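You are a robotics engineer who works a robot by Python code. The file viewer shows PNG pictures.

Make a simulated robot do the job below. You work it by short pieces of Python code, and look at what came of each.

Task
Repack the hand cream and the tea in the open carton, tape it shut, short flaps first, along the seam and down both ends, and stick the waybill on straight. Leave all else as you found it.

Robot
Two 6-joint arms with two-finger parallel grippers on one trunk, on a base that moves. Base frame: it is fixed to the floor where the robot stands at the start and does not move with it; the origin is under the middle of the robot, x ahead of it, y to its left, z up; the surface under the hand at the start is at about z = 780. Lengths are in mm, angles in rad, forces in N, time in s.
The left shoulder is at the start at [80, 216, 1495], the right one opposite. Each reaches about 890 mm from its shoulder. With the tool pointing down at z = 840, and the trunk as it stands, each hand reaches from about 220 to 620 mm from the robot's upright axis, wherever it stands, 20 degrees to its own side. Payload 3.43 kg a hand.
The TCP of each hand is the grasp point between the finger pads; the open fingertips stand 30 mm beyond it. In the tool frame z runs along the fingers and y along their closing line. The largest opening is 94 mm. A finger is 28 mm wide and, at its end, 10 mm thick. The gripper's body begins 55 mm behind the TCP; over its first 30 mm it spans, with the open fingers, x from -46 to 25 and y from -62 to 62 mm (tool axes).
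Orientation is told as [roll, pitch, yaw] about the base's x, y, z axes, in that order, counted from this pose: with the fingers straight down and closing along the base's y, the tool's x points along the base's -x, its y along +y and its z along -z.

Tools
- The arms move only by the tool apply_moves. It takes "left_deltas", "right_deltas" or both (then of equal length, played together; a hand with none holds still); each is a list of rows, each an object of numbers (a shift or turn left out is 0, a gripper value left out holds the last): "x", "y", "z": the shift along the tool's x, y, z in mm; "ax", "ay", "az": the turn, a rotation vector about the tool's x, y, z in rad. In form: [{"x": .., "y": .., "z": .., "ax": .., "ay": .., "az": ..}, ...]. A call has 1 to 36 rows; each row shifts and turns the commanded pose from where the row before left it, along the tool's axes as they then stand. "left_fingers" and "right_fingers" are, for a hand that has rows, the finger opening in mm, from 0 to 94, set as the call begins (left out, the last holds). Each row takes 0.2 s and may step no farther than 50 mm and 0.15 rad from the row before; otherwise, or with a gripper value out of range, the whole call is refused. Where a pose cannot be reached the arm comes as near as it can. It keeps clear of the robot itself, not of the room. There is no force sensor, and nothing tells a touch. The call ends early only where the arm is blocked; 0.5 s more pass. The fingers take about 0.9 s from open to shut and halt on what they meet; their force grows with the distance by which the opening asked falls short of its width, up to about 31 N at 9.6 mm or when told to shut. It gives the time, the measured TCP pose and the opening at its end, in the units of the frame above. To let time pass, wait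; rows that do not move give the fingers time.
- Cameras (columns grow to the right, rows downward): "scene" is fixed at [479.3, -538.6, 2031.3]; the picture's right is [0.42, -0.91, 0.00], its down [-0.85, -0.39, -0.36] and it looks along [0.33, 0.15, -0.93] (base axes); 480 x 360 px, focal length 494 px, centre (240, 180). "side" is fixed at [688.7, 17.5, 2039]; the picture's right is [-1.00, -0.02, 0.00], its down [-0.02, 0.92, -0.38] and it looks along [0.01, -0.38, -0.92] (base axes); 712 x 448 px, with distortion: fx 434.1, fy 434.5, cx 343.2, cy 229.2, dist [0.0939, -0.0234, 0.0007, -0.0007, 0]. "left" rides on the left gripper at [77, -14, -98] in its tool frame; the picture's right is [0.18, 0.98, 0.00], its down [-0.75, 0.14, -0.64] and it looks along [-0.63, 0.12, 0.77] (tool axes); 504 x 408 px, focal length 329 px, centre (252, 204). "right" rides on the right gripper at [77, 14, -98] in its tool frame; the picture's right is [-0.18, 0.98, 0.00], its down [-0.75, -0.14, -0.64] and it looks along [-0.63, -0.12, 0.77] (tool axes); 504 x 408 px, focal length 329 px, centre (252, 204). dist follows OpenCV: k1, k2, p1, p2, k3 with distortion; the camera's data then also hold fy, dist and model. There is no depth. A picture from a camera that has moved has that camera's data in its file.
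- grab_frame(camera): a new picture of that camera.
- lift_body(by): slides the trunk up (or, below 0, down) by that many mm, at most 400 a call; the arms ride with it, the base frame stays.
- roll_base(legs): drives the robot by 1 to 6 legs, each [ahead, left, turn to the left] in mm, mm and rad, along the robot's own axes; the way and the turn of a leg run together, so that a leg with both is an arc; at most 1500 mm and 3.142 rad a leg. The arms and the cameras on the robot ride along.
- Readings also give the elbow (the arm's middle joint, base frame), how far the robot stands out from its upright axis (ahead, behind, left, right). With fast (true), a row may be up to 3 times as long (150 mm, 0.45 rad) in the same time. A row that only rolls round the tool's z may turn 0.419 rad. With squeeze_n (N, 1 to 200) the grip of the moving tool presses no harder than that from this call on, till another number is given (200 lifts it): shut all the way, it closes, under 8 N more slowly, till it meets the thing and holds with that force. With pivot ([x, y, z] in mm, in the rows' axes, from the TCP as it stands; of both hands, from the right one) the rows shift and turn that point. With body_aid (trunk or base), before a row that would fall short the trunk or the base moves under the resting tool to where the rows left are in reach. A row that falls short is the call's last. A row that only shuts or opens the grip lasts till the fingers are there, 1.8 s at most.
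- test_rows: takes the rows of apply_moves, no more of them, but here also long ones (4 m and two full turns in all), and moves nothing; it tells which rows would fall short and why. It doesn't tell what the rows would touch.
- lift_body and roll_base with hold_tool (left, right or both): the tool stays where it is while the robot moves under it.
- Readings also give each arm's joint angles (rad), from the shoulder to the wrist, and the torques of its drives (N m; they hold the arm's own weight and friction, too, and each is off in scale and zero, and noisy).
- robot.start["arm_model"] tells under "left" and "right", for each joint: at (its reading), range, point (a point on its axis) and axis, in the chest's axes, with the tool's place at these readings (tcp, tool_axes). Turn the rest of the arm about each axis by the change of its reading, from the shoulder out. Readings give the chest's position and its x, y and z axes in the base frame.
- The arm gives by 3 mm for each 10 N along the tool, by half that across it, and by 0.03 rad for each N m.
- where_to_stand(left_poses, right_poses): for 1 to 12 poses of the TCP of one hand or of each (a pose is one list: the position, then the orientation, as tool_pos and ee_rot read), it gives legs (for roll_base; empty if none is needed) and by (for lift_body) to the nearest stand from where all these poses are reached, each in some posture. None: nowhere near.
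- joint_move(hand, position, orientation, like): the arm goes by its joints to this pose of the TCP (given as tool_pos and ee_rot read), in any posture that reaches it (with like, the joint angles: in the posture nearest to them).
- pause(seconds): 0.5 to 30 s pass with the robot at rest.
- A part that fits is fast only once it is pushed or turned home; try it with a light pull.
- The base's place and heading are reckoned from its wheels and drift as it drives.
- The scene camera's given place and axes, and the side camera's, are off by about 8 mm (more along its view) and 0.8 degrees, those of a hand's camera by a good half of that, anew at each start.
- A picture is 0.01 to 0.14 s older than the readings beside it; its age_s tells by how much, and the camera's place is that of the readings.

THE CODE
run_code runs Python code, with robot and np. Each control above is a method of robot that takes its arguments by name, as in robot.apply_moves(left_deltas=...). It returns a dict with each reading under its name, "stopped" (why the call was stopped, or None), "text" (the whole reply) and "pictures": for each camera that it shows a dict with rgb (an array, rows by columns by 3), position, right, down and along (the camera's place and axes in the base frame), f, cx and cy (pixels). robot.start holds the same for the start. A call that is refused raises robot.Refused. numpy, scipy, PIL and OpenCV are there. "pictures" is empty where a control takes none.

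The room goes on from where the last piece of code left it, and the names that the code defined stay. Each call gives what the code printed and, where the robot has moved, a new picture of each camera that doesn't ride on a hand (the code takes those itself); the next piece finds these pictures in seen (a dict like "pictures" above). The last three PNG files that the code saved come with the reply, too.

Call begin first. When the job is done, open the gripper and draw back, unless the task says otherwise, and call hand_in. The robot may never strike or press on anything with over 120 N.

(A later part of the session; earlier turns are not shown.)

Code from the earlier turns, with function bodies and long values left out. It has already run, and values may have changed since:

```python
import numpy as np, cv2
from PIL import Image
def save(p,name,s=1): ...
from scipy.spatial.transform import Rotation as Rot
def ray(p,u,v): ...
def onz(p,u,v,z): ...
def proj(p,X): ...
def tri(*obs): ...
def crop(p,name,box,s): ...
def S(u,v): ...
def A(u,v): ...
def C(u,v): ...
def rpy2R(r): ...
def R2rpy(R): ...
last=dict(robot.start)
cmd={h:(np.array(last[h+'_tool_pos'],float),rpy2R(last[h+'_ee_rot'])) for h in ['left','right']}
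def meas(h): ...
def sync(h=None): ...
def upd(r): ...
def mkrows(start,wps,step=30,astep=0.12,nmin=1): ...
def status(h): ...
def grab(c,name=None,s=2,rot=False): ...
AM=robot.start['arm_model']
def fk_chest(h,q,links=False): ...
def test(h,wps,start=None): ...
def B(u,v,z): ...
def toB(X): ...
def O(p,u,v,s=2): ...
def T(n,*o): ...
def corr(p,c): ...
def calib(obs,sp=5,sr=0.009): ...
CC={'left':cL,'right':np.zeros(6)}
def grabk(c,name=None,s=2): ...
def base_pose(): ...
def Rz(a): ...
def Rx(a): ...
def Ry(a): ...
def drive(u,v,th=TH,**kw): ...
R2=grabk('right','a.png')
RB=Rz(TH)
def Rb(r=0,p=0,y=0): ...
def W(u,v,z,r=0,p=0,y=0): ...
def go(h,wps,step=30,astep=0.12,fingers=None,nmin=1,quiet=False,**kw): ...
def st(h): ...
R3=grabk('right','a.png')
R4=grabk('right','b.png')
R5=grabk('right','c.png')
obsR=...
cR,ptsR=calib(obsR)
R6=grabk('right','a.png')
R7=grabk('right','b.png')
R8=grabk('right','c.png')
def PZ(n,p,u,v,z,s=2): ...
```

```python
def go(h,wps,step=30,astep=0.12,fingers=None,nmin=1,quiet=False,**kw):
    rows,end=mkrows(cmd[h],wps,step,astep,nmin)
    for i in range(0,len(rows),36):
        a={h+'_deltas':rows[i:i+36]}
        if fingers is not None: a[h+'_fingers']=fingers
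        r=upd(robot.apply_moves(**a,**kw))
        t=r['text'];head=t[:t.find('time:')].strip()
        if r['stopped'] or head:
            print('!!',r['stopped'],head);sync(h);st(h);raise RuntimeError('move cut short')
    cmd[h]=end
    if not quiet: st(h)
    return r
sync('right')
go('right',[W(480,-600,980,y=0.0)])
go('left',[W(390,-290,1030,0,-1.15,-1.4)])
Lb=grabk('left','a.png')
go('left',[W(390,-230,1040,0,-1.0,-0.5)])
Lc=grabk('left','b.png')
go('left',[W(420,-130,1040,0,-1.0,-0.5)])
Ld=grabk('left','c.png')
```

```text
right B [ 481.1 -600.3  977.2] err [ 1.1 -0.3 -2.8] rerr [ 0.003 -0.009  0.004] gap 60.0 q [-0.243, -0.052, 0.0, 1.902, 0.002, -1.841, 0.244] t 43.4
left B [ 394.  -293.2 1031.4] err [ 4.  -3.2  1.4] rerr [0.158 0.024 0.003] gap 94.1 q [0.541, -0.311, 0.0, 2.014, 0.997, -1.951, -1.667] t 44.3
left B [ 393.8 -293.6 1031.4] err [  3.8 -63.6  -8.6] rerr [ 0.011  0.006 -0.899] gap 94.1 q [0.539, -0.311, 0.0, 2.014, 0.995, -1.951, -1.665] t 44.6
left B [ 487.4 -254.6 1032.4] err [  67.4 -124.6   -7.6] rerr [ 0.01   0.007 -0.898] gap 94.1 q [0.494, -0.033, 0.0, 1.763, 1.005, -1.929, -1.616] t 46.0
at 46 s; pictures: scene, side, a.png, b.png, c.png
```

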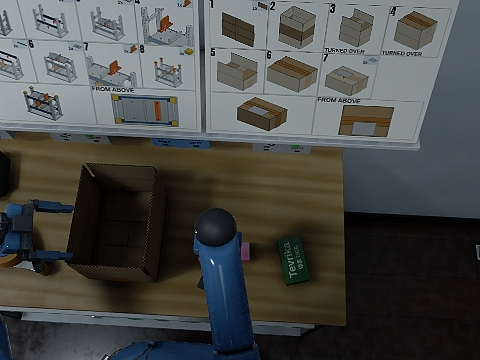

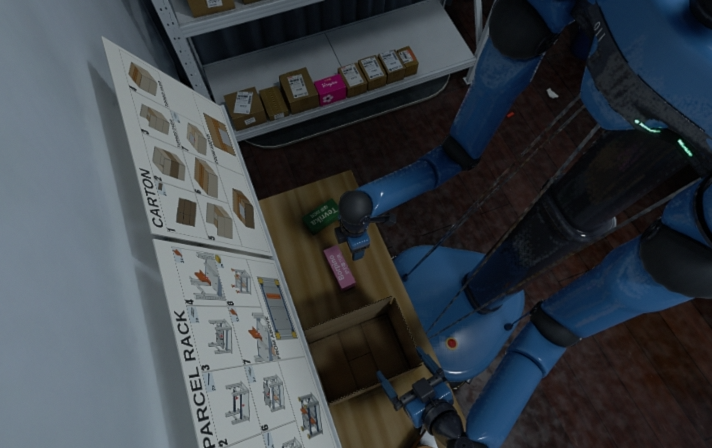

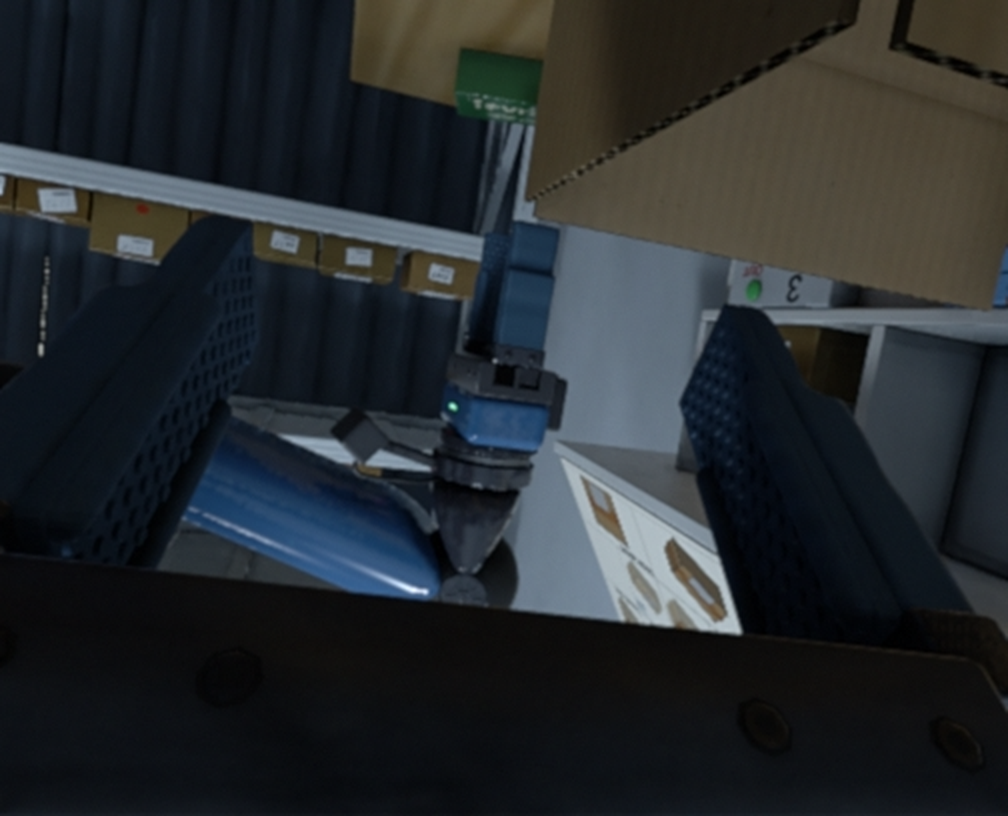

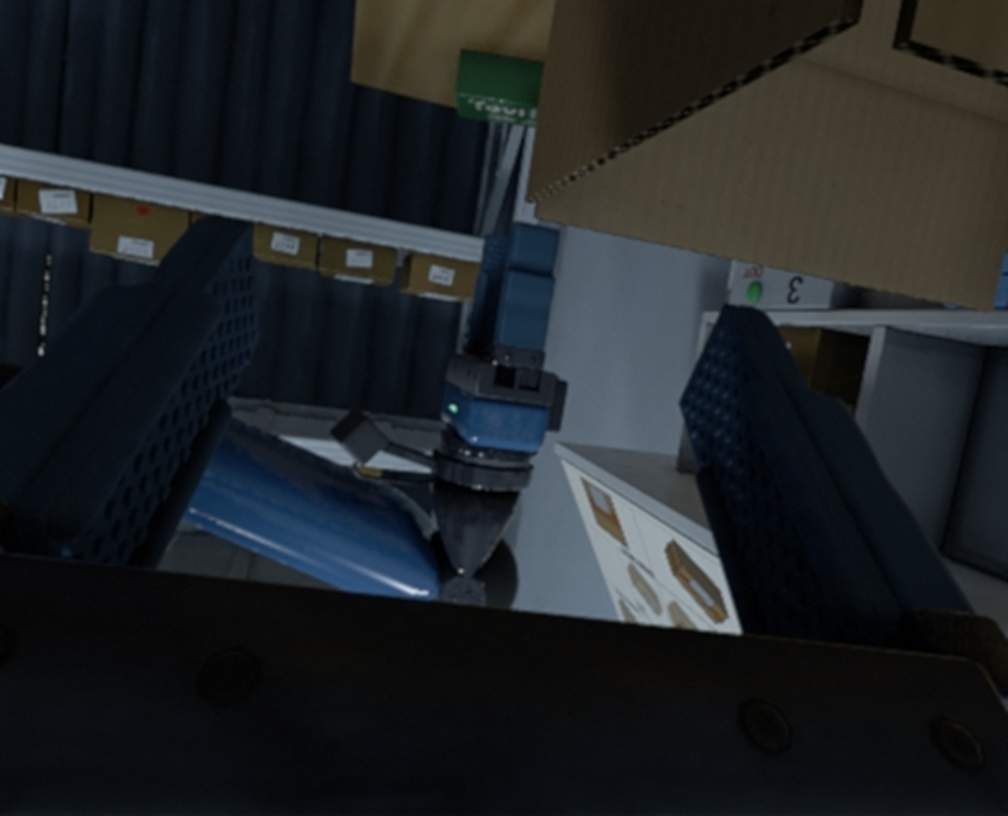

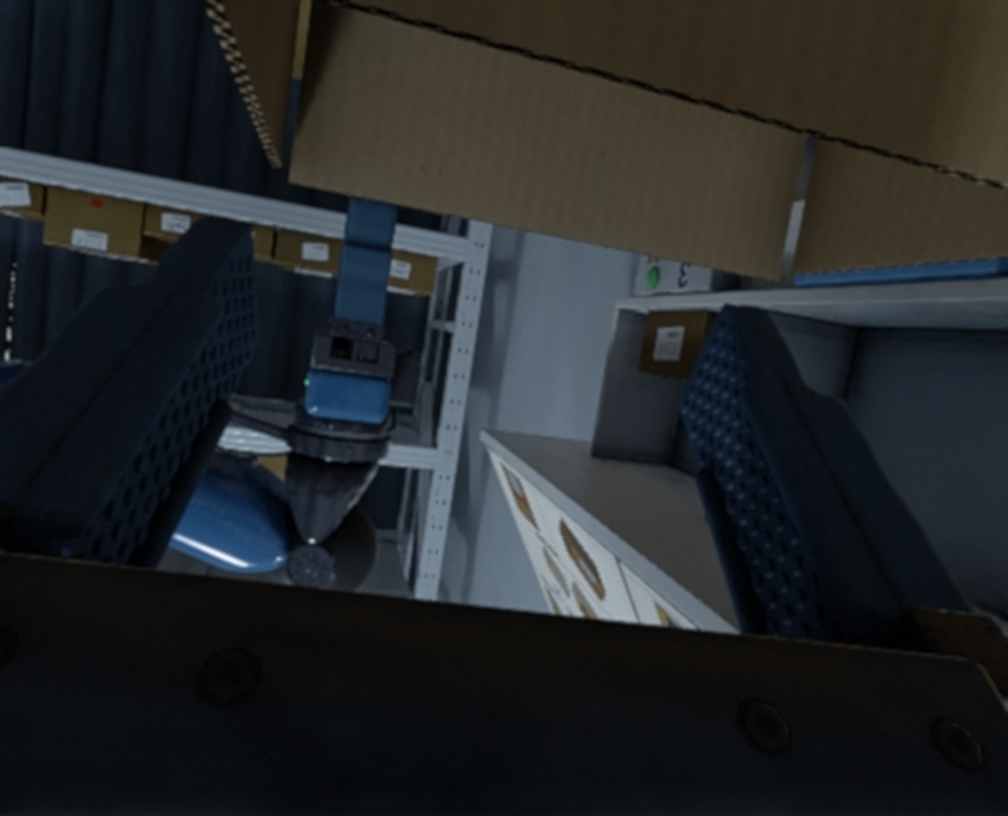

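```python
print(repr(last['text']));print([k for k in last])
sync()
def perr(h):
    p,R=meas(h);return np.linalg.norm(p-cmd[h][0]),np.linalg.norm(Rot.from_matrix(R@cmd[h][1].T).as_rotvec())
def run_rows(rowsd,ends,fingers=None,tol=12,check=True,**kw):
    n=max(len(r) for r in rowsd.values())
    for h in rowsd: rowsd[h]=rowsd[h]+[dict(x=0.)]*(n-len(rowsd[h]))
    assert n<=36,n
    a={h+'_deltas':rowsd[h] for h in rowsd}
    if check:
        t=robot.test_rows(**a)['text']
        if 'every row is in reach' not in t or 'short' in t: raise RuntimeError('test: '+t)
    for h,f in (fingers or {}).items():
        if f is not None: a[h+'_fingers']=f
    r=upd(robot.apply_moves(**a,**kw))
    for h in ends: cmd[h]=ends[h]
    bad=r['stopped'] or any(perr(h)[0]>tol or perr(h)[1]>0.1 for h in ends)
    if bad:
        print(r['text'])
        for h in ends: st(h);sync(h)
        raise RuntimeError('move off: '+str(r['stopped']))
    return r
def go(h,wps,step=30,astep=0.12,fingers=None,nmin=1,quiet=False,**kw):
    rows,end=mkrows(cmd[h],wps,step,astep,nmin)
    r=run_rows({h:rows},{h:end},{h:fingers},**kw)
    if not quiet: st(h)
    return r
def grip(h,g,**kw):
    r=run_rows({h:[dict(x=0.)]},{h:cmd[h]},{h:g},check=False,**kw);st(h);return r
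tp,tR=meas('right')
def intool(p,u,v,y):
    o,d=ray(*O(p,u,v));o=tR.T@(o-tp);d=tR.T@d;return (o+d*(y-o[1])/d[1]).round(1)
for n,(u,v,y) in dict(cam1=(331,430,28),cam2=(362,408,28),cam3=(365,463,28),tip1=(514,223,40),tip2=(558,227,40),blk=(567,380,20),blk2=(560,428,20),ring=(436,452,0),ring2=(531,470,0),motor=(470,445,60),motor2=(541,449,60),ball=(517,580,0)).items(): print(n,intool(Lb,u,v,y))
T('ledge corner',O(Lb,555,443),O(Ld,481,432))
T('shelf corner',O(Lb,703,312),O(Ld,616,300))
T('side top',O(Lb,677,469),O(Ld,591,455))
crop(Lb,'a.png',(150,100,310,310),6)
```

```text
"time: 46.0\nleft_tool_pos: [546.8, -58.3, 1032.4]\nleft_ee_rot: [0.001, -0.988, -1.024]\nleft_finger_gap: 94.1\nleft_joint angles: [0.494, -0.033, 0.0, 1.763, 1.005, -1.929, -1.616]\nleft_joint torques: [-0.06, 5.15, -1.93, 10.67, 0.63, -0.05, -0.08]\nleft_elbow: [253.2, -158.9, 1126.6]\nright_tool_pos: [667.8, -382.3, 977.4]\nright_ee_rot: [0.002, -0.007, 0.376]\nright_finger_gap: 60.0\nright_joint angles: [-0.243, -0.052, 0.0, 1.902, 0.002, -1.843, 0.246]\nright_joint torques: [-0.5, 8.45, 0.0, 5.76, -0.12, -0.22, 0.05]\nright_elbow: [409.4, -565.7, 1128.3]\nleft joints allow a turn about the tool's z of: [1.396, -4.538]\ntrunk travel left (down, up): [-826.0, 14.0]\nrobot x, y, heading: [235.7, -409.4, 0.38]\nstands out: [475.0, 373.0, 438.0, 374.0]\nchest position: [240.7, -406.7, 1494.2]\nchest axes: [[0.9292, 0.3695, -0.0001], [-0.3695, 0.9292, -0.0001], [0.0001, 0.0001, 1.0]]"
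['stopped', 'text', 'time', 'left_tool_pos', 'left_ee_rot', 'left_finger_gap', 'left_joint angles', 'left_joint torques', 'left_elbow', 'right_tool_pos', 'right_ee_rot', 'right_finger_gap', 'right_joint angles', 'right_joint torques', 'right_elbow', 'trunk travel left (down, up)', 'robot x, y, heading', 'stands out', 'chest position', 'chest axes', 'pictures', 'arm_model', "left joints allow a turn about the tool's z of", "right joints allow a turn about the tool's z of", 'right hand out of reach, approached as far as the arm can', 'left hand out of reach, approached as far as the arm can']
cam1 [ 100.6   28.  -112.4]
cam2 [ 84.6  28.  -97.1]
cam3 [  78.3   28.  -130.2]
tip1 [13.2 40.  25.1]
tip2 [-14.4  40.   28.4]
blk [-45.1  20.  -63.1]
blk2 [-46.   20.  -95.3]
ring [  30.3    0.  -124.2]
ring2 [ -38.1    0.  -129.7]
motor [  23.7   60.  -106.6]
motor2 [ -19.9   60.  -104.2]
ball [ -41.6    0.  -209.7]
ledge corner [ 992.9 -655.2 1144.2] bench [ 683.7 -973.5 1144.2] [0.0, 0.0]
shelf corner [1033.2 -493.2  955.7] bench [ 780.5 -837.6  955.7] [0.0, 0.0]
side top [1025.3 -483.5 1135.3] bench [ 776.8 -825.6 1135.3] [0.5, 0.5]
at 46 s; pictures: a.png
```

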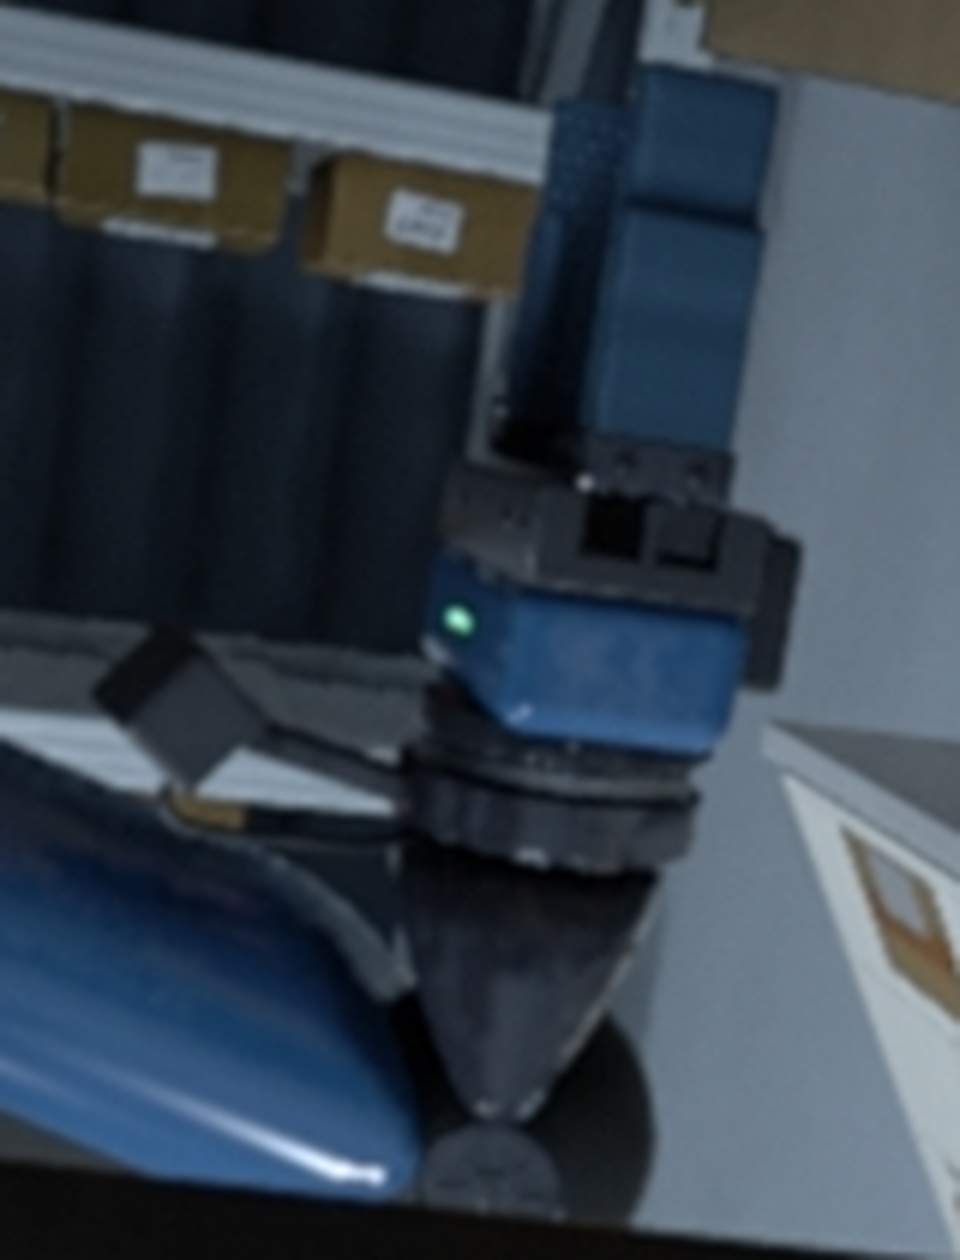

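```python
go('left',[W(470,-150,1020,0,-0.5,-1.2),W(420,-80,990,0,0,0)])
ty=0.29
tea=np.array([513.5+26*np.cos(ty),-777+26*np.sin(ty)])
go('right',[W(*tea,950,y=ty),W(*tea,880,y=ty)],fingers=85)
Ra=grabk('right','a.png')
```

```text
left B [423.6 -79.6 987.1] err [ 3.6  0.4 -2.9] rerr [-0.    -0.003 -0.004] gap 94.1 q [0.56, -0.091, 0.0, 1.972, 0.0, -1.88, -0.567] t 49.6
right B [ 539.8 -767.9  880.3] err [1.4 1.7 0.3] rerr [-0.008  0.005 -0.   ] gap 85.2 q [0.22, 0.113, 0.0, 1.405, -0.007, -1.522, -0.508] t 52.2
at 52 s; pictures: scene, side, a.png
```

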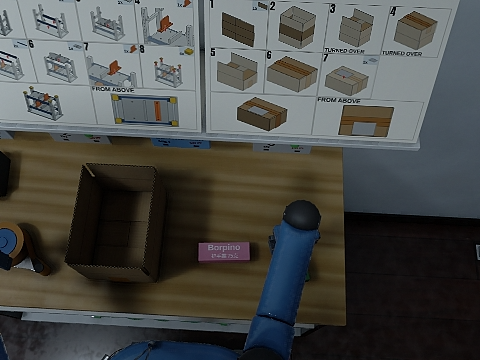

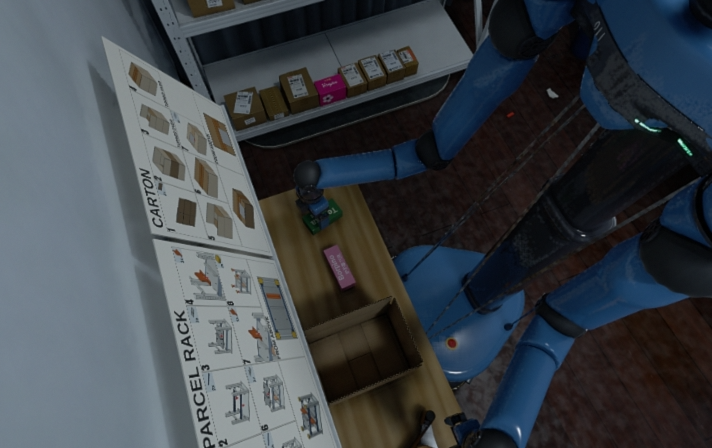

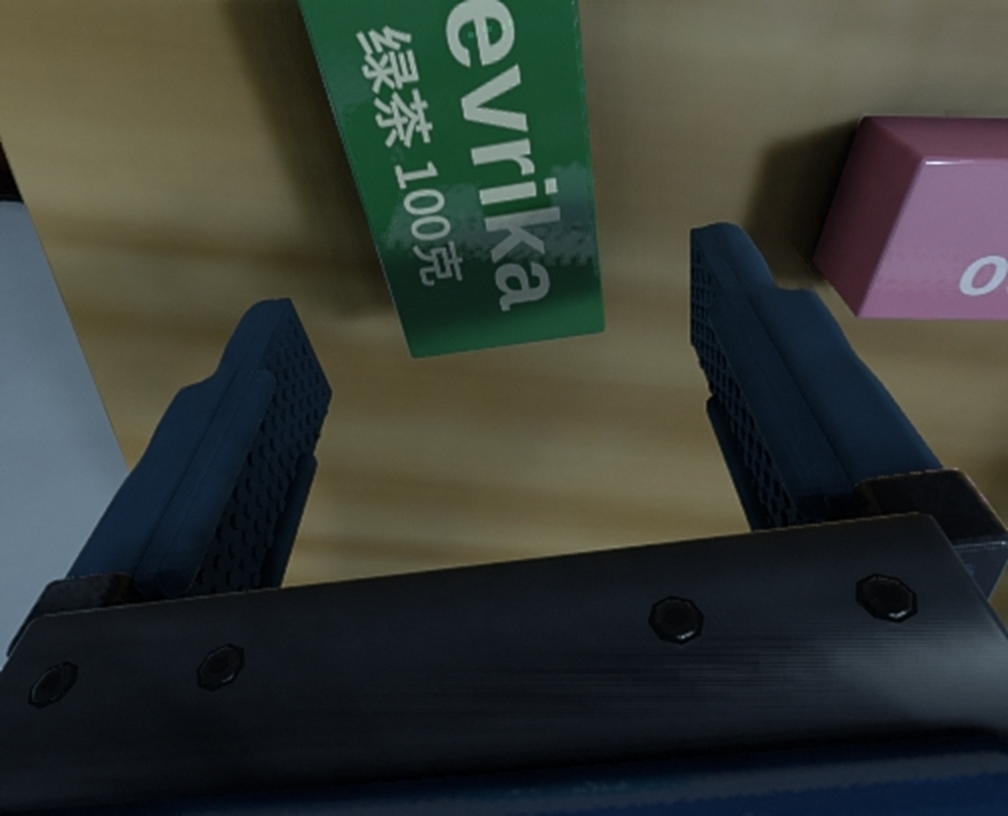

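```python
PZ('fl',Ra,604,331,819);PZ('fr',Ra,412,357,819)
go('right',[W(*tea,824,y=ty)],step=20)
grip('right',0,squeeze_n=12)
go('right',[W(*tea,860,y=ty)],step=15)
Ra=grabk('right','a.png')
```

```text
fl [ 560.5 -734.8  819. ]
fr [ 575.7 -788.9  819. ]
right B [ 536.9 -768.7  825.4] err [-1.5  0.9  1.4] rerr [-0.008  0.005 -0.   ] gap 85.2 q [0.223, 0.155, 0.0, 1.176, -0.007, -1.333, -0.51] t 53.3
right B [ 537.3 -768.7  825.3] err [-1.2  0.9  1.3] rerr [-0.008  0.005 -0.   ] gap 57.5 q [0.223, 0.155, 0.0, 1.176, -0.007, -1.333, -0.51] t 55.3
right B [ 538.2 -767.4  861. ] err [-0.2  2.1  1. ] rerr [-0.008  0.005 -0.   ] gap 57.3 q [0.225, 0.12, 0.0, 1.339, -0.007, -1.461, -0.511] t 56.4
at 56 s; pictures: scene, side, a.png
```

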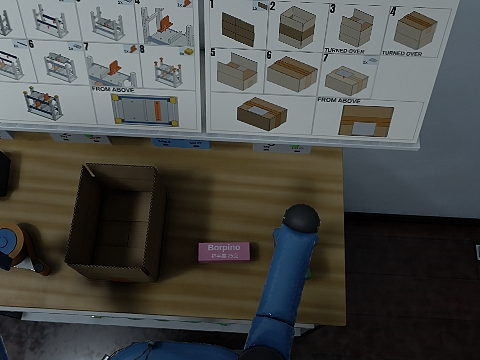

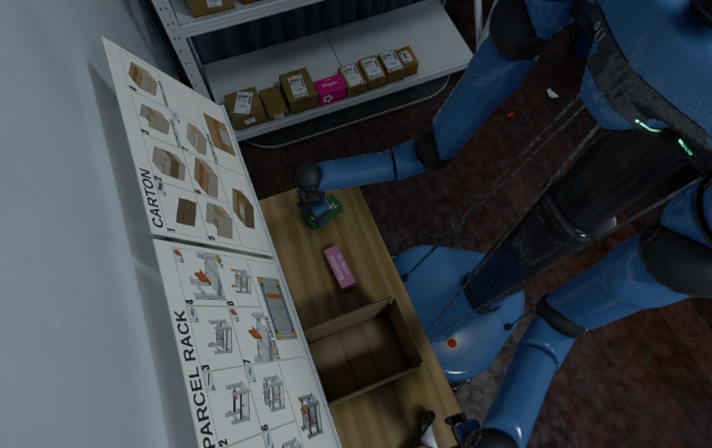

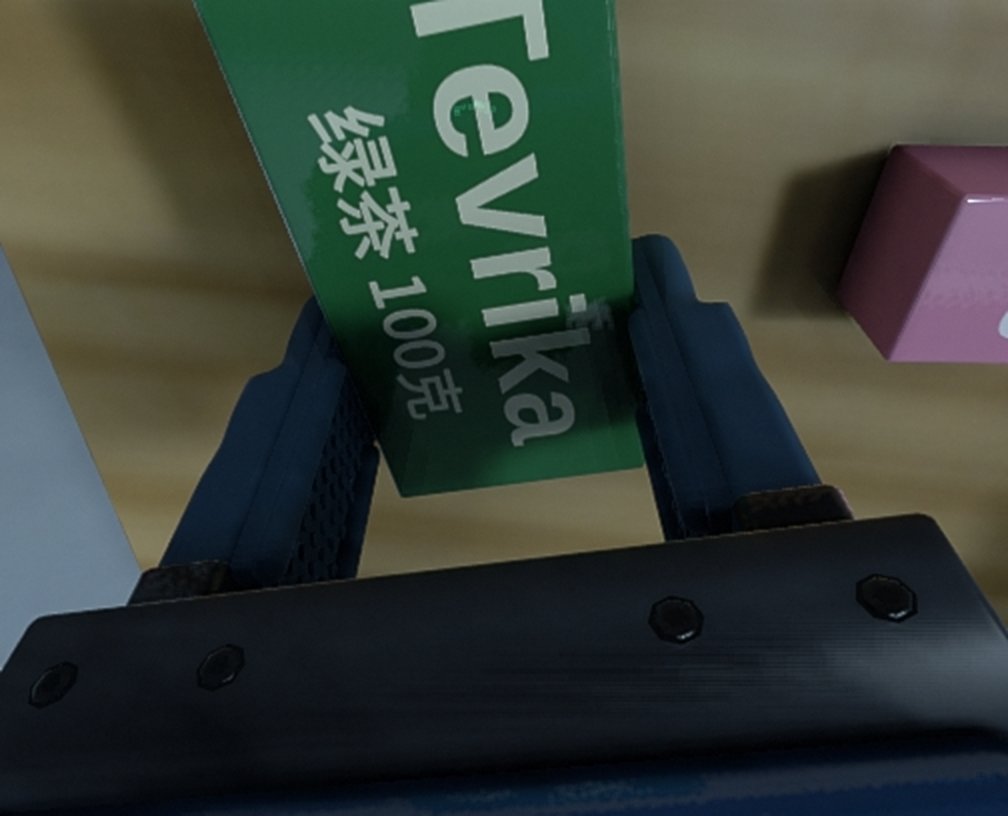

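```python
H=np.pi/2
go('right',[W(560,-700,1000,y=0.6),W(590,-520,1030,y=H),W(605,-321,1030,y=H)],step=35)
Ra=grabk('right','a.png')
def overlay(p,pts,name,s=2,lines=()):
    im=cv2.resize(p['rgb'],None,fx=s,fy=s,interpolation=cv2.INTER_CUBIC)
    f=lambda X:tuple(int(round(x)) for x in (proj(p,X)+.5)*s-.5)
    for X in pts: cv2.circle(im,f(X),4,(255,0,0),1)
    for a,b in lines:
        for t in np.linspace(0,1,25):
            X=a+(b-a)*t
            if (X-p['position'])@p['along']>20: cv2.circle(im,f(X),1,(0,255,0),-1)
    Image.fromarray(im).save(name)
def rect(u0,u1,v0,v1,z):
    c=[B(u0,v0,z),B(u1,v0,z),B(u1,v1,z),B(u0,v1,z)];return [(c[i],c[(i+1)%4]) for i in range(4)]
overlay(Ra,[],'a.png',lines=rect(435,673,-433,-263,962))
```

```text
right B [ 606.7 -316.6 1032.5] err [1.7 4.4 2.5] rerr [-0.002  0.006 -0.002] gap 57.3 q [-0.679, 0.696, 0.0, 0.983, 0.002, -1.686, -0.885] t 60.9
at 61 s; pictures: scene, side, a.png
```

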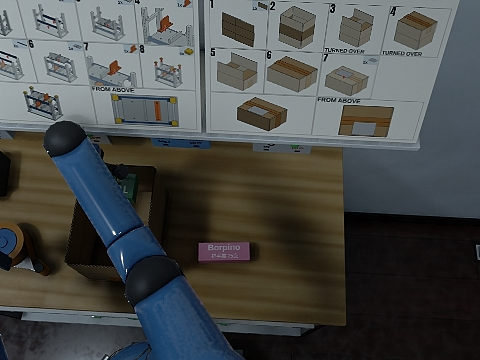

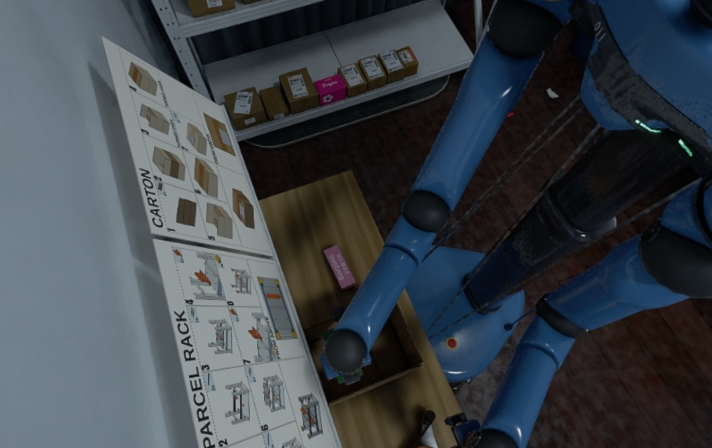

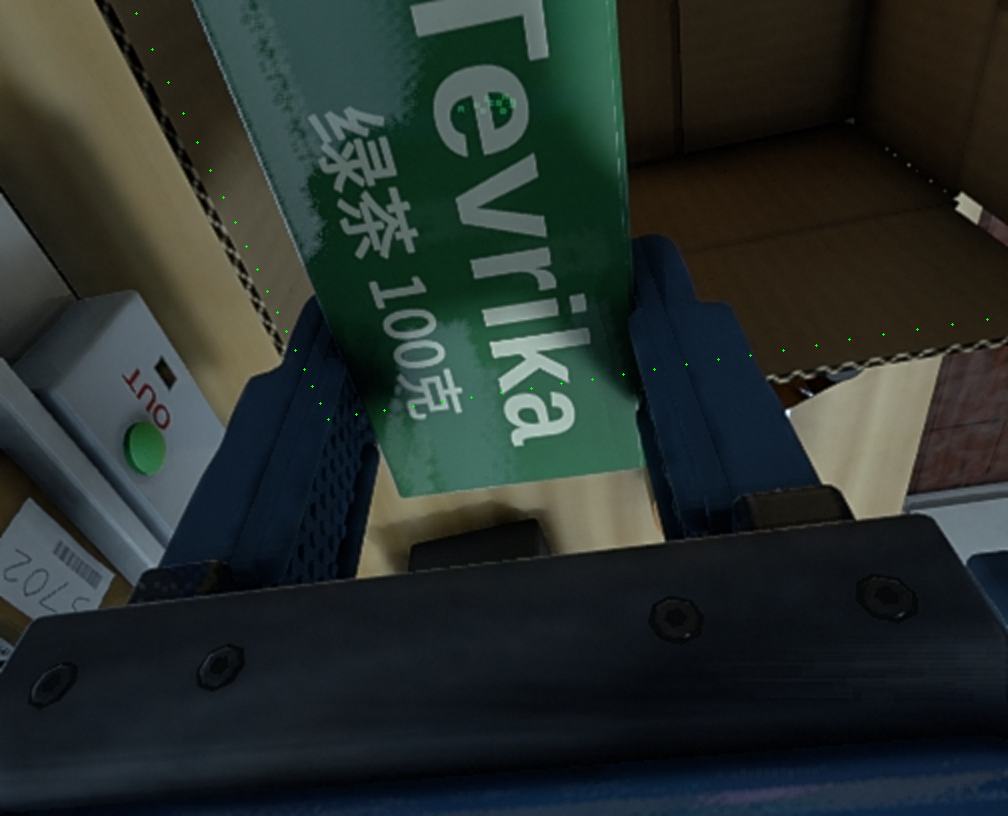

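```python
def lift(by,**kw):
    r=upd(robot.lift_body(by=by,**kw));sync();print('chest',last['chest position'],r['stopped']);return r
go('left',[W(440,-80,1150,0,-0.9,0)])
go('right',[W(605,-323,1030,y=H)])
lift(-140)
st('right');st('left')
Ra=grabk('right','a.png')
```

```text
Traceback (most recent call last):
  File "code20", line 4, in <module>
    go('left',[W(440,-80,1150,0,-0.9,0)])
    ~~^^^^^^^^^^^^^^^^^^^^^^^^^^^^^^^^^^^
  File "code16", line 26, in go
    r=run_rows({h:rows},{h:end},{h:fingers},**kw)
  File "code16", line 13, in run_rows
    if 'every row is in reach' not in t or 'short' in t: raise RuntimeError('test: '+t)
                                                         ^^^^^^^^^^^^^^^^^^^^^^^^^^^^^^
RuntimeError: test: left hand would fall short: row 6, 7, 8 (row 6: the arm would meet the robot's body; short by 19.0 mm and 0.105 rad; the last pose is in reach with the trunk moved by -50.0 mm; with body_aid the robot looks for a place from which the rows are in reach)
at 61 s; pictures: scene, side
```

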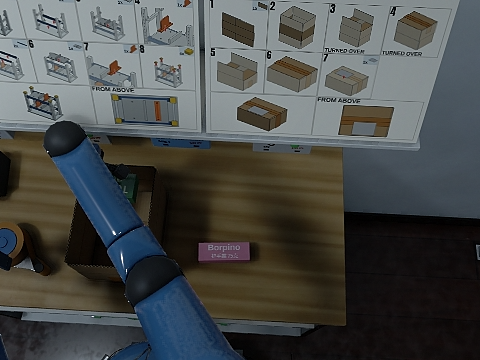

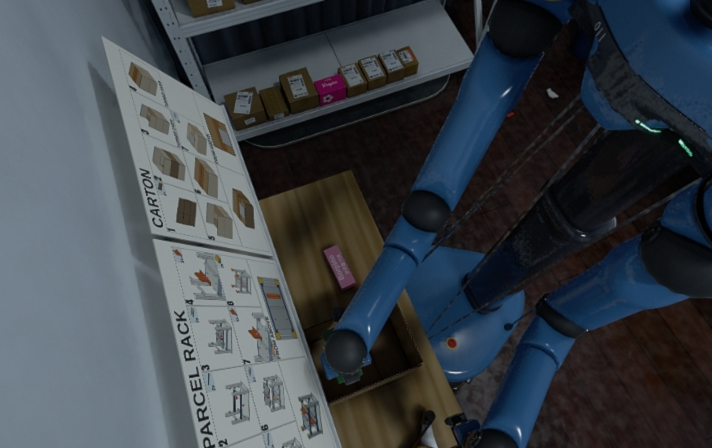

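```python
def chest():
    return np.array(last['chest position'],float),np.array(last['chest axes'],float).T
def ik(h,pose,q0=None,ch=None):
    cp,cR_=ch or chest();P=cR_.T@(pose[0]-cp);Q=cR_.T@pose[1]
    q=np.array(q0 if q0 is not None else last[h+'_joint angles'],float);idx=[0,1,3,4,5,6]
    for it in range(60):
        p,R,pts=fk_chest(h,q,True)
        e=np.r_[P-p,300*Rot.from_matrix(Q@R.T).as_rotvec()]
        if np.linalg.norm(e)<0.05: break
        J=np.zeros((6,6))
        for k,i in enumerate(idx):
            q2=q.copy();q2[i]+=1e-4;p2,R2=fk_chest(h,q2);J[:,k]=np.r_[p2-p,300*Rot.from_matrix(R2@R.T).as_rotvec()]/1e-4
        dq=np.linalg.solve(J.T@J+25*np.eye(6),J.T@e);dq*=min(1,0.3/np.abs(dq).max());q[idx]+=dq
    rg=np.array(AM[h]['range']);marg=np.minimum(q-rg[:,0],rg[:,1]-q)[idx].min()
    return dict(q=q,err=np.linalg.norm(e),marg=marg,elbow=cp+cR_@pts[3],wrist=cp+cR_@pts[5])
def plan(h,poses,ch=None,q0=None):
    for w in poses:
        s=ik(h,w,q0,ch);q0=s['q'];print(toB(w[0]),'q',s['q'].round(2),'err %.1f marg %.2f'%(s['err'],s['marg']),'elb',toB(s['elbow']).round(),'wr',toB(s['wrist']).round())
    return q0
def CH(u,v,z): return B(u,v,z),RB
np.set_printoptions(suppress=True,linewidth=160)
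plan('right',[W(605,-323,830,y=H)],CH(69,-467,1354))
plan('left',[W(520,-60,1100,0,-0.7,0)])
go('left',[W(520,-60,1100,0,-0.7,0)])
go('right',[W(605,-323,1030,y=H)])
lift(-140)
st('right');st('left')
Ra=grabk('right','a.png')
```

```text
[ 605. -323.  830.] q [-0.67  0.73  0.    0.72  0.   -1.45 -0.9 ] err 0.0 marg 0.56 elb [ 361. -515. 1110.] wr [ 605. -323. 1035.]
[ 520.  -60. 1100.] q [ 0.68 -0.08  0.    2.17  0.42 -1.52 -0.58] err 0.0 marg 0.39 elb [ 161. -246. 1130.] wr [ 388.  -60. 1257.]
left B [ 521.8  -60.8 1100.6] err [ 1.8 -0.8  0.6] rerr [ 0.001 -0.002 -0.005] gap 94.1 q [0.677, -0.077, 0.0, 2.171, 0.422, -1.52, -0.581] t 62.7
right B [ 607.3 -319.7 1030. ] err [2.3 3.3 0. ] rerr [-0.004  0.006 -0.002] gap 57.3 q [-0.674, 0.691, 0.0, 0.986, 0.002, -1.684, -0.89] t 63.1
chest [240.7, -405.6, 1354.9] None
right B [ 606.  -319.9  892.1] err [0. 0. 0.] rerr [0. 0. 0.] gap 57.3 q [-0.674, 0.689, 0.0, 0.991, 0.002, -1.688, -0.89] t 65.3
left B [522.2 -60.3 961.2] err [0. 0. 0.] rerr [0. 0. 0.] gap 94.1 q [0.677, -0.077, 0.0, 2.173, 0.421, -1.52, -0.581] t 65.3
at 65 s; pictures: scene, side, a.png
```

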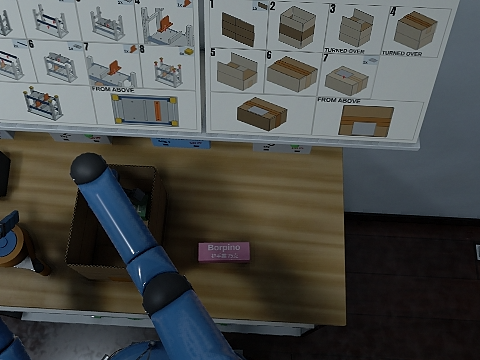

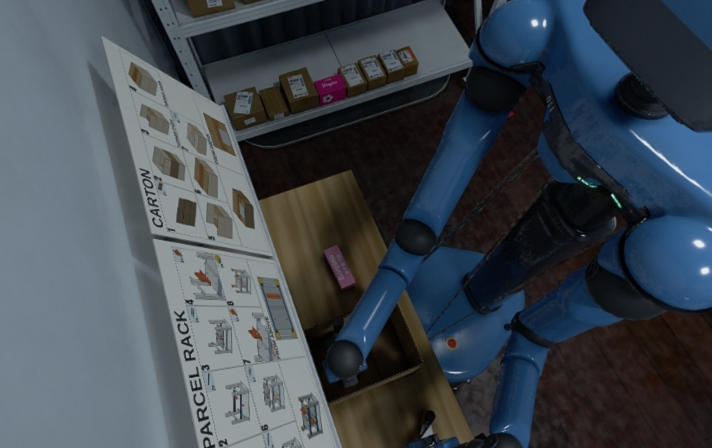

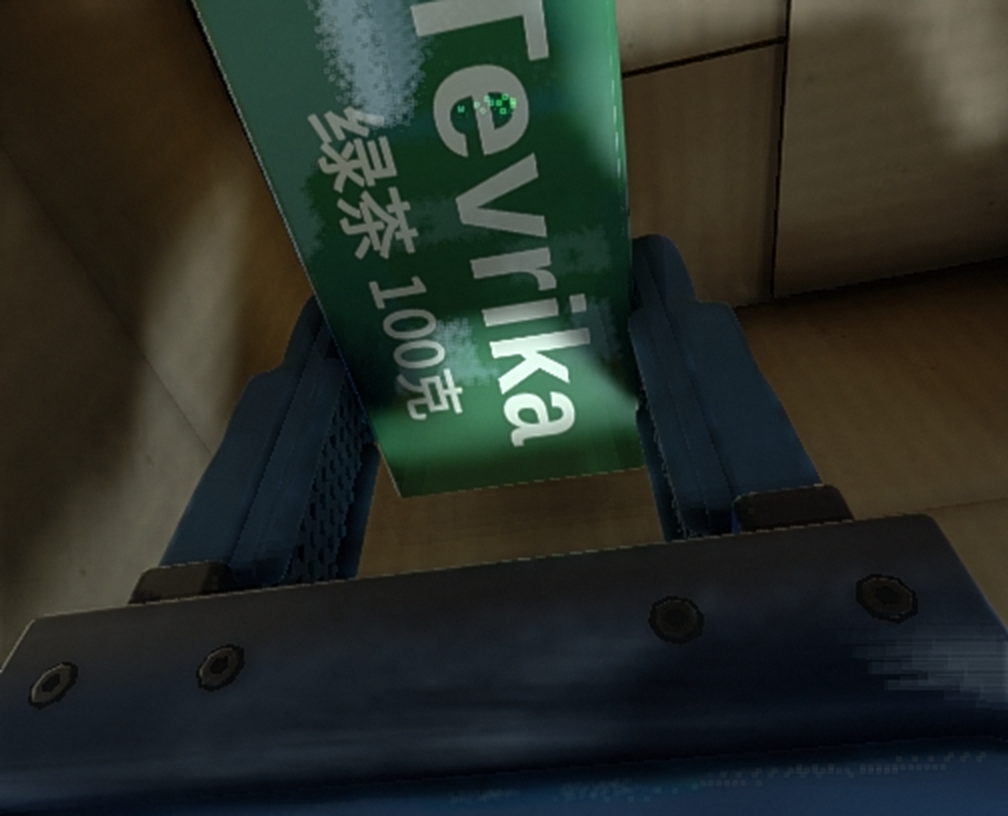

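```python
go('right',[W(610,-319,850,y=H),W(610,-319,831,y=H)],step=12)
Ra=grabk('right','a.png')
grip('right',70)
go('right',[W(608,-319,892,y=H)],step=20)
Ra=grabk('right','b.png')
lift(140)
```

```text
right B [ 608.2 -318.7  833. ] err [-1.8  0.3  2. ] rerr [-0.001 -0.005  0.005] gap 57.3 q [-0.674, 0.733, 0.0, 0.724, -0.003, -1.456, -0.899] t 66.9
right B [ 609.2 -317.6  830. ] err [-0.8  1.4 -1. ] rerr [-0.001 -0.004  0.005] gap 70.4 q [-0.674, 0.733, 0.0, 0.717, -0.003, -1.45, -0.899] t 68.0
right B [ 608.1 -320.1  890.6] err [ 0.1 -1.1 -1.4] rerr [-0.001 -0.004  0.005] gap 70.4 q [-0.674, 0.684, 0.0, 1.0, -0.003, -1.681, -0.899] t 69.3
chest [240.0, -407.6, 1494.7] None
at 72 s; pictures: scene, side, a.png, b.png
```

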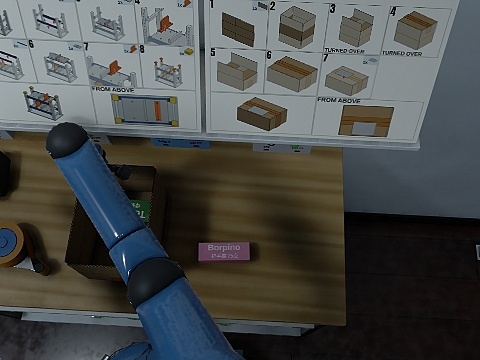

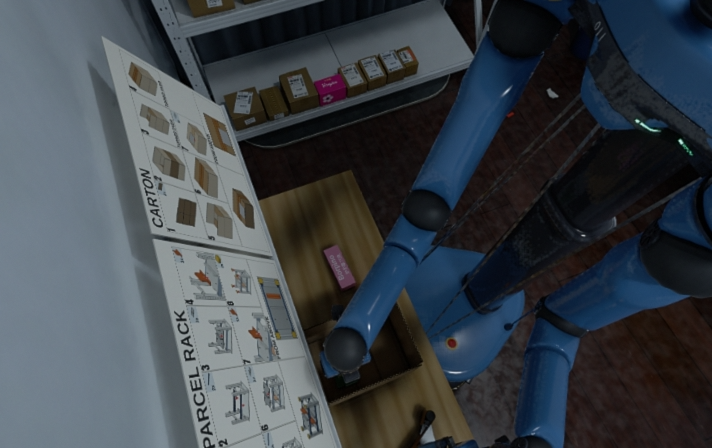

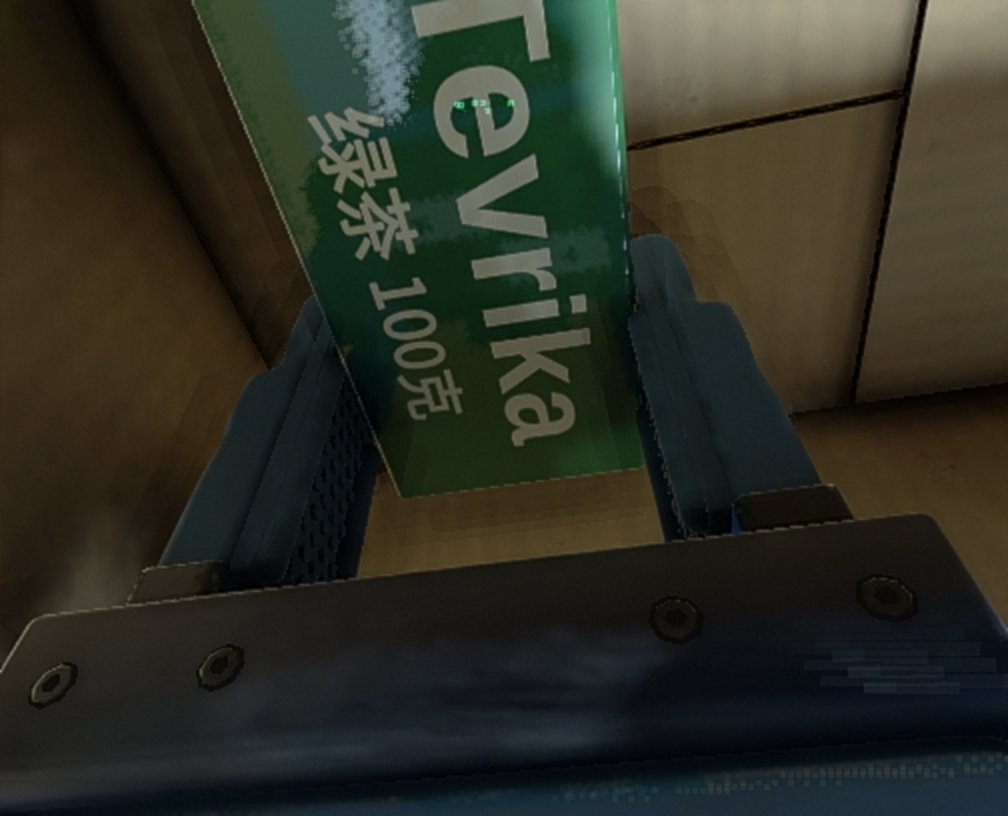

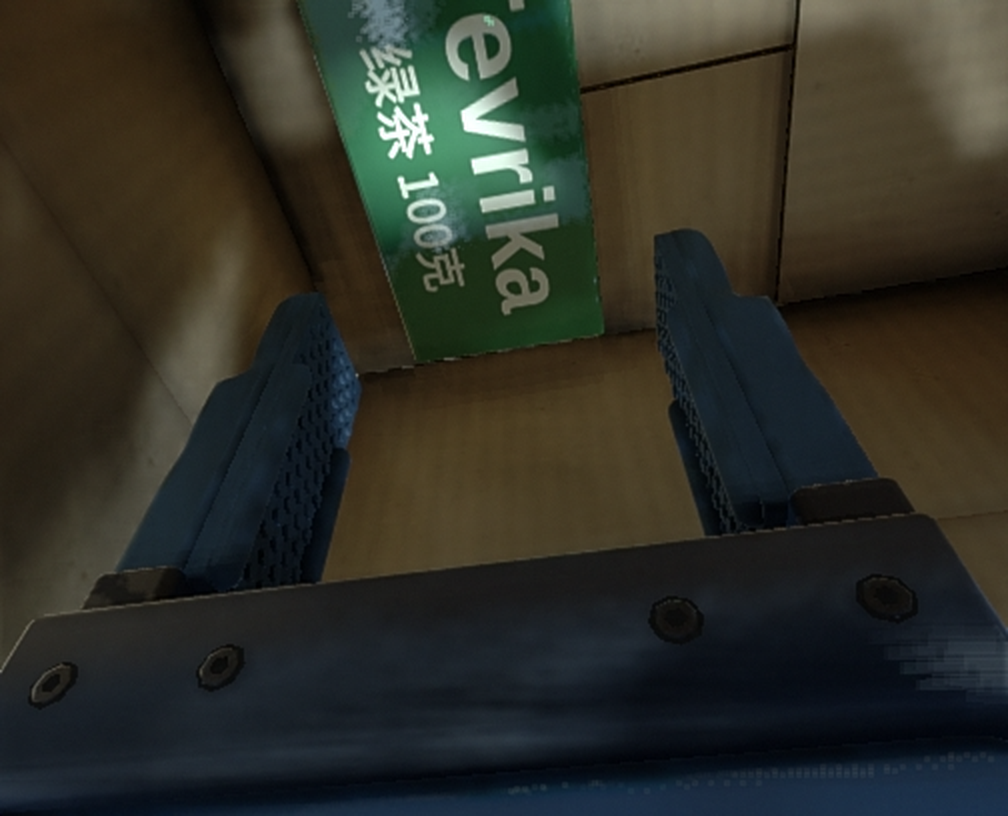

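```python
cy=1.659;cr=(519,-574.5)
go('right',[W(560,-540,1025,y=cy),W(*cr,960,y=cy),W(*cr,875,y=cy)],fingers=72)
Ra=grabk('right','a.png')
overlay(Ra,[B(493.7,-539.5,816),B(537.7,-535.3,816)],'a.png')
go('right',[W(*cr,823,y=cy)],step=20)
grip('right',0,squeeze_n=12)
go('right',[W(*cr,860,y=cy)],step=15)
Ra=grabk('right','b.png')
```

```text
right B [ 519.1 -577.9  875.3] err [ 0.1 -3.4  0.3] rerr [0.006 0.004 0.001] gap 72.2 q [-0.272, 0.073, 0.0, 1.443, 0.005, -1.52, -1.384] t 74.8
right B [ 516.3 -577.2  821.9] err [-2.7 -2.7 -1.1] rerr [0.006 0.004 0.001] gap 72.2 q [-0.278, 0.108, 0.0, 1.227, 0.005, -1.339, -1.381] t 75.9
right B [ 516.1 -577.   822.2] err [-2.9 -2.5 -0.8] rerr [0.004 0.003 0.001] gap 45.4 q [-0.278, 0.108, 0.0, 1.229, 0.005, -1.34, -1.379] t 77.8
right B [ 516.4 -575.3  862.1] err [-2.6 -0.8  2.1] rerr [0.006 0.004 0.001] gap 45.4 q [-0.281, 0.073, 0.0, 1.396, 0.005, -1.471, -1.377] t 78.9
at 79 s; pictures: scene, side, a.png, b.png
```

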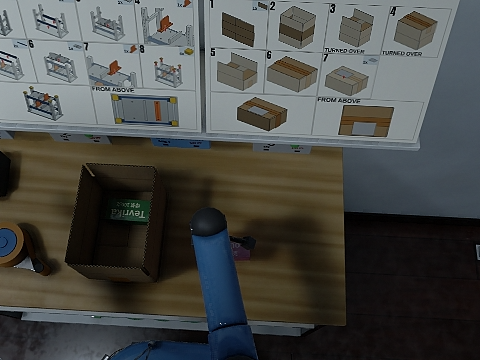

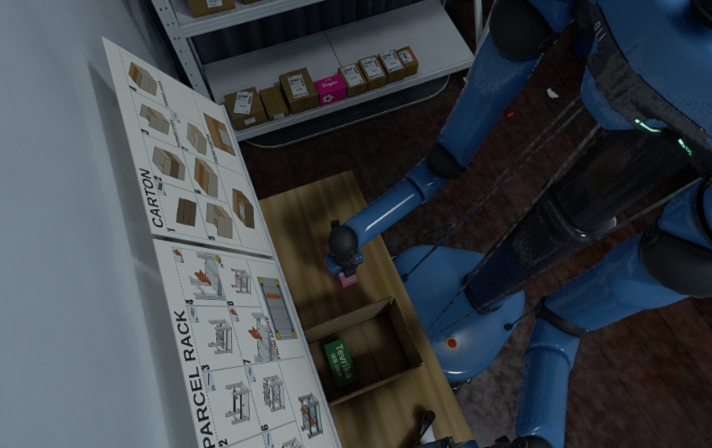

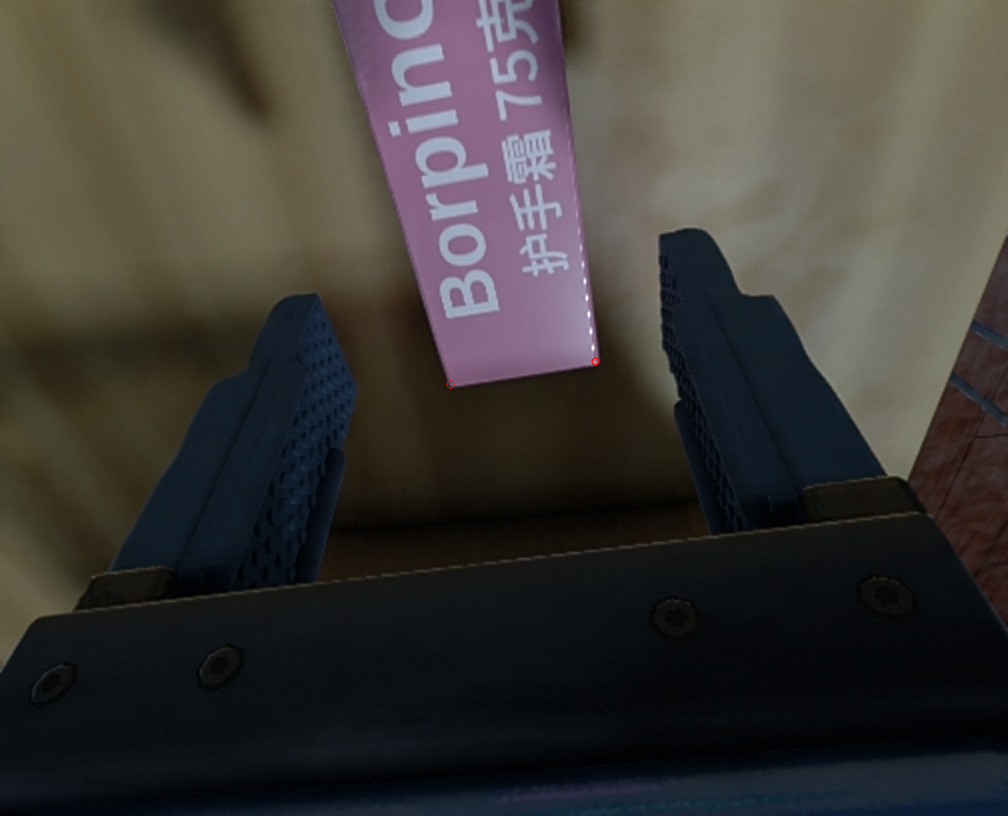

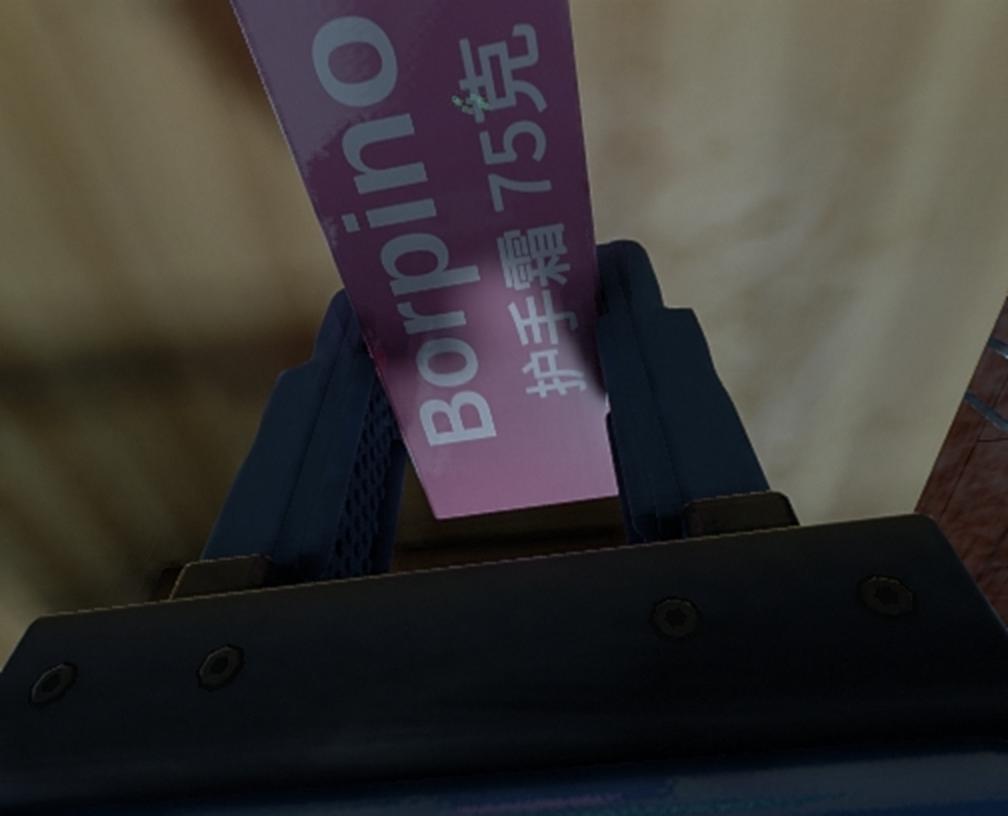

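```python
go('right',[W(540,-570,1025,y=H),W(520,-320,1025,y=H)],step=35)
lift(-135)
go('right',[W(520,-319,850,y=H),W(520,-319,828,y=H)],step=12)
Ra=grabk('right','a.png')
grip('right',58)
go('right',[W(520,-319,890,y=H)],step=20)
Ra=grabk('right','b.png')
lift(135)
go('right',[W(530,-600,1020,y=0.5)],fingers=0)
```

```text
right B [ 518.7 -319.2 1024.4] err [-1.3  0.8 -0.6] rerr [ 0.001 -0.002 -0.002] gap 45.4 q [-0.782, 0.461, 0.0, 1.361, 0.0, -1.82, -0.785] t 82.0
chest [240.5, -407.2, 1361.1] None
right B [ 518.5 -320.3  829.7] err [-1.5 -1.3  1.7] rerr [0.001 0.003 0.001] gap 45.4 q [-0.78, 0.463, 0.0, 1.168, 0.003, -1.634, -0.791] t 85.9
right B [ 518.8 -319.3  828.6] err [-1.2 -0.3  0.6] rerr [-0.     0.007  0.002] gap 58.5 q [-0.78, 0.461, 0.0, 1.166, 0.003, -1.63, -0.789] t 86.6
right B [ 519.5 -320.6  891. ] err [-0.5 -1.6  1. ] rerr [-0.001  0.006  0.002] gap 58.5 q [-0.778, 0.464, 0.0, 1.354, 0.003, -1.822, -0.791] t 87.8
chest [241.8, -406.5, 1491.4] None
right B [ 529.9 -601.3 1019.5] err [-0.1 -1.3 -0.5] rerr [-0.003 -0.001 -0.004] gap 14.8 q [-0.211, 0.103, 0.0, 1.864, -0.003, -1.965, -0.281] t 92.6
at 93 s; pictures: scene, side, a.png, b.png
```

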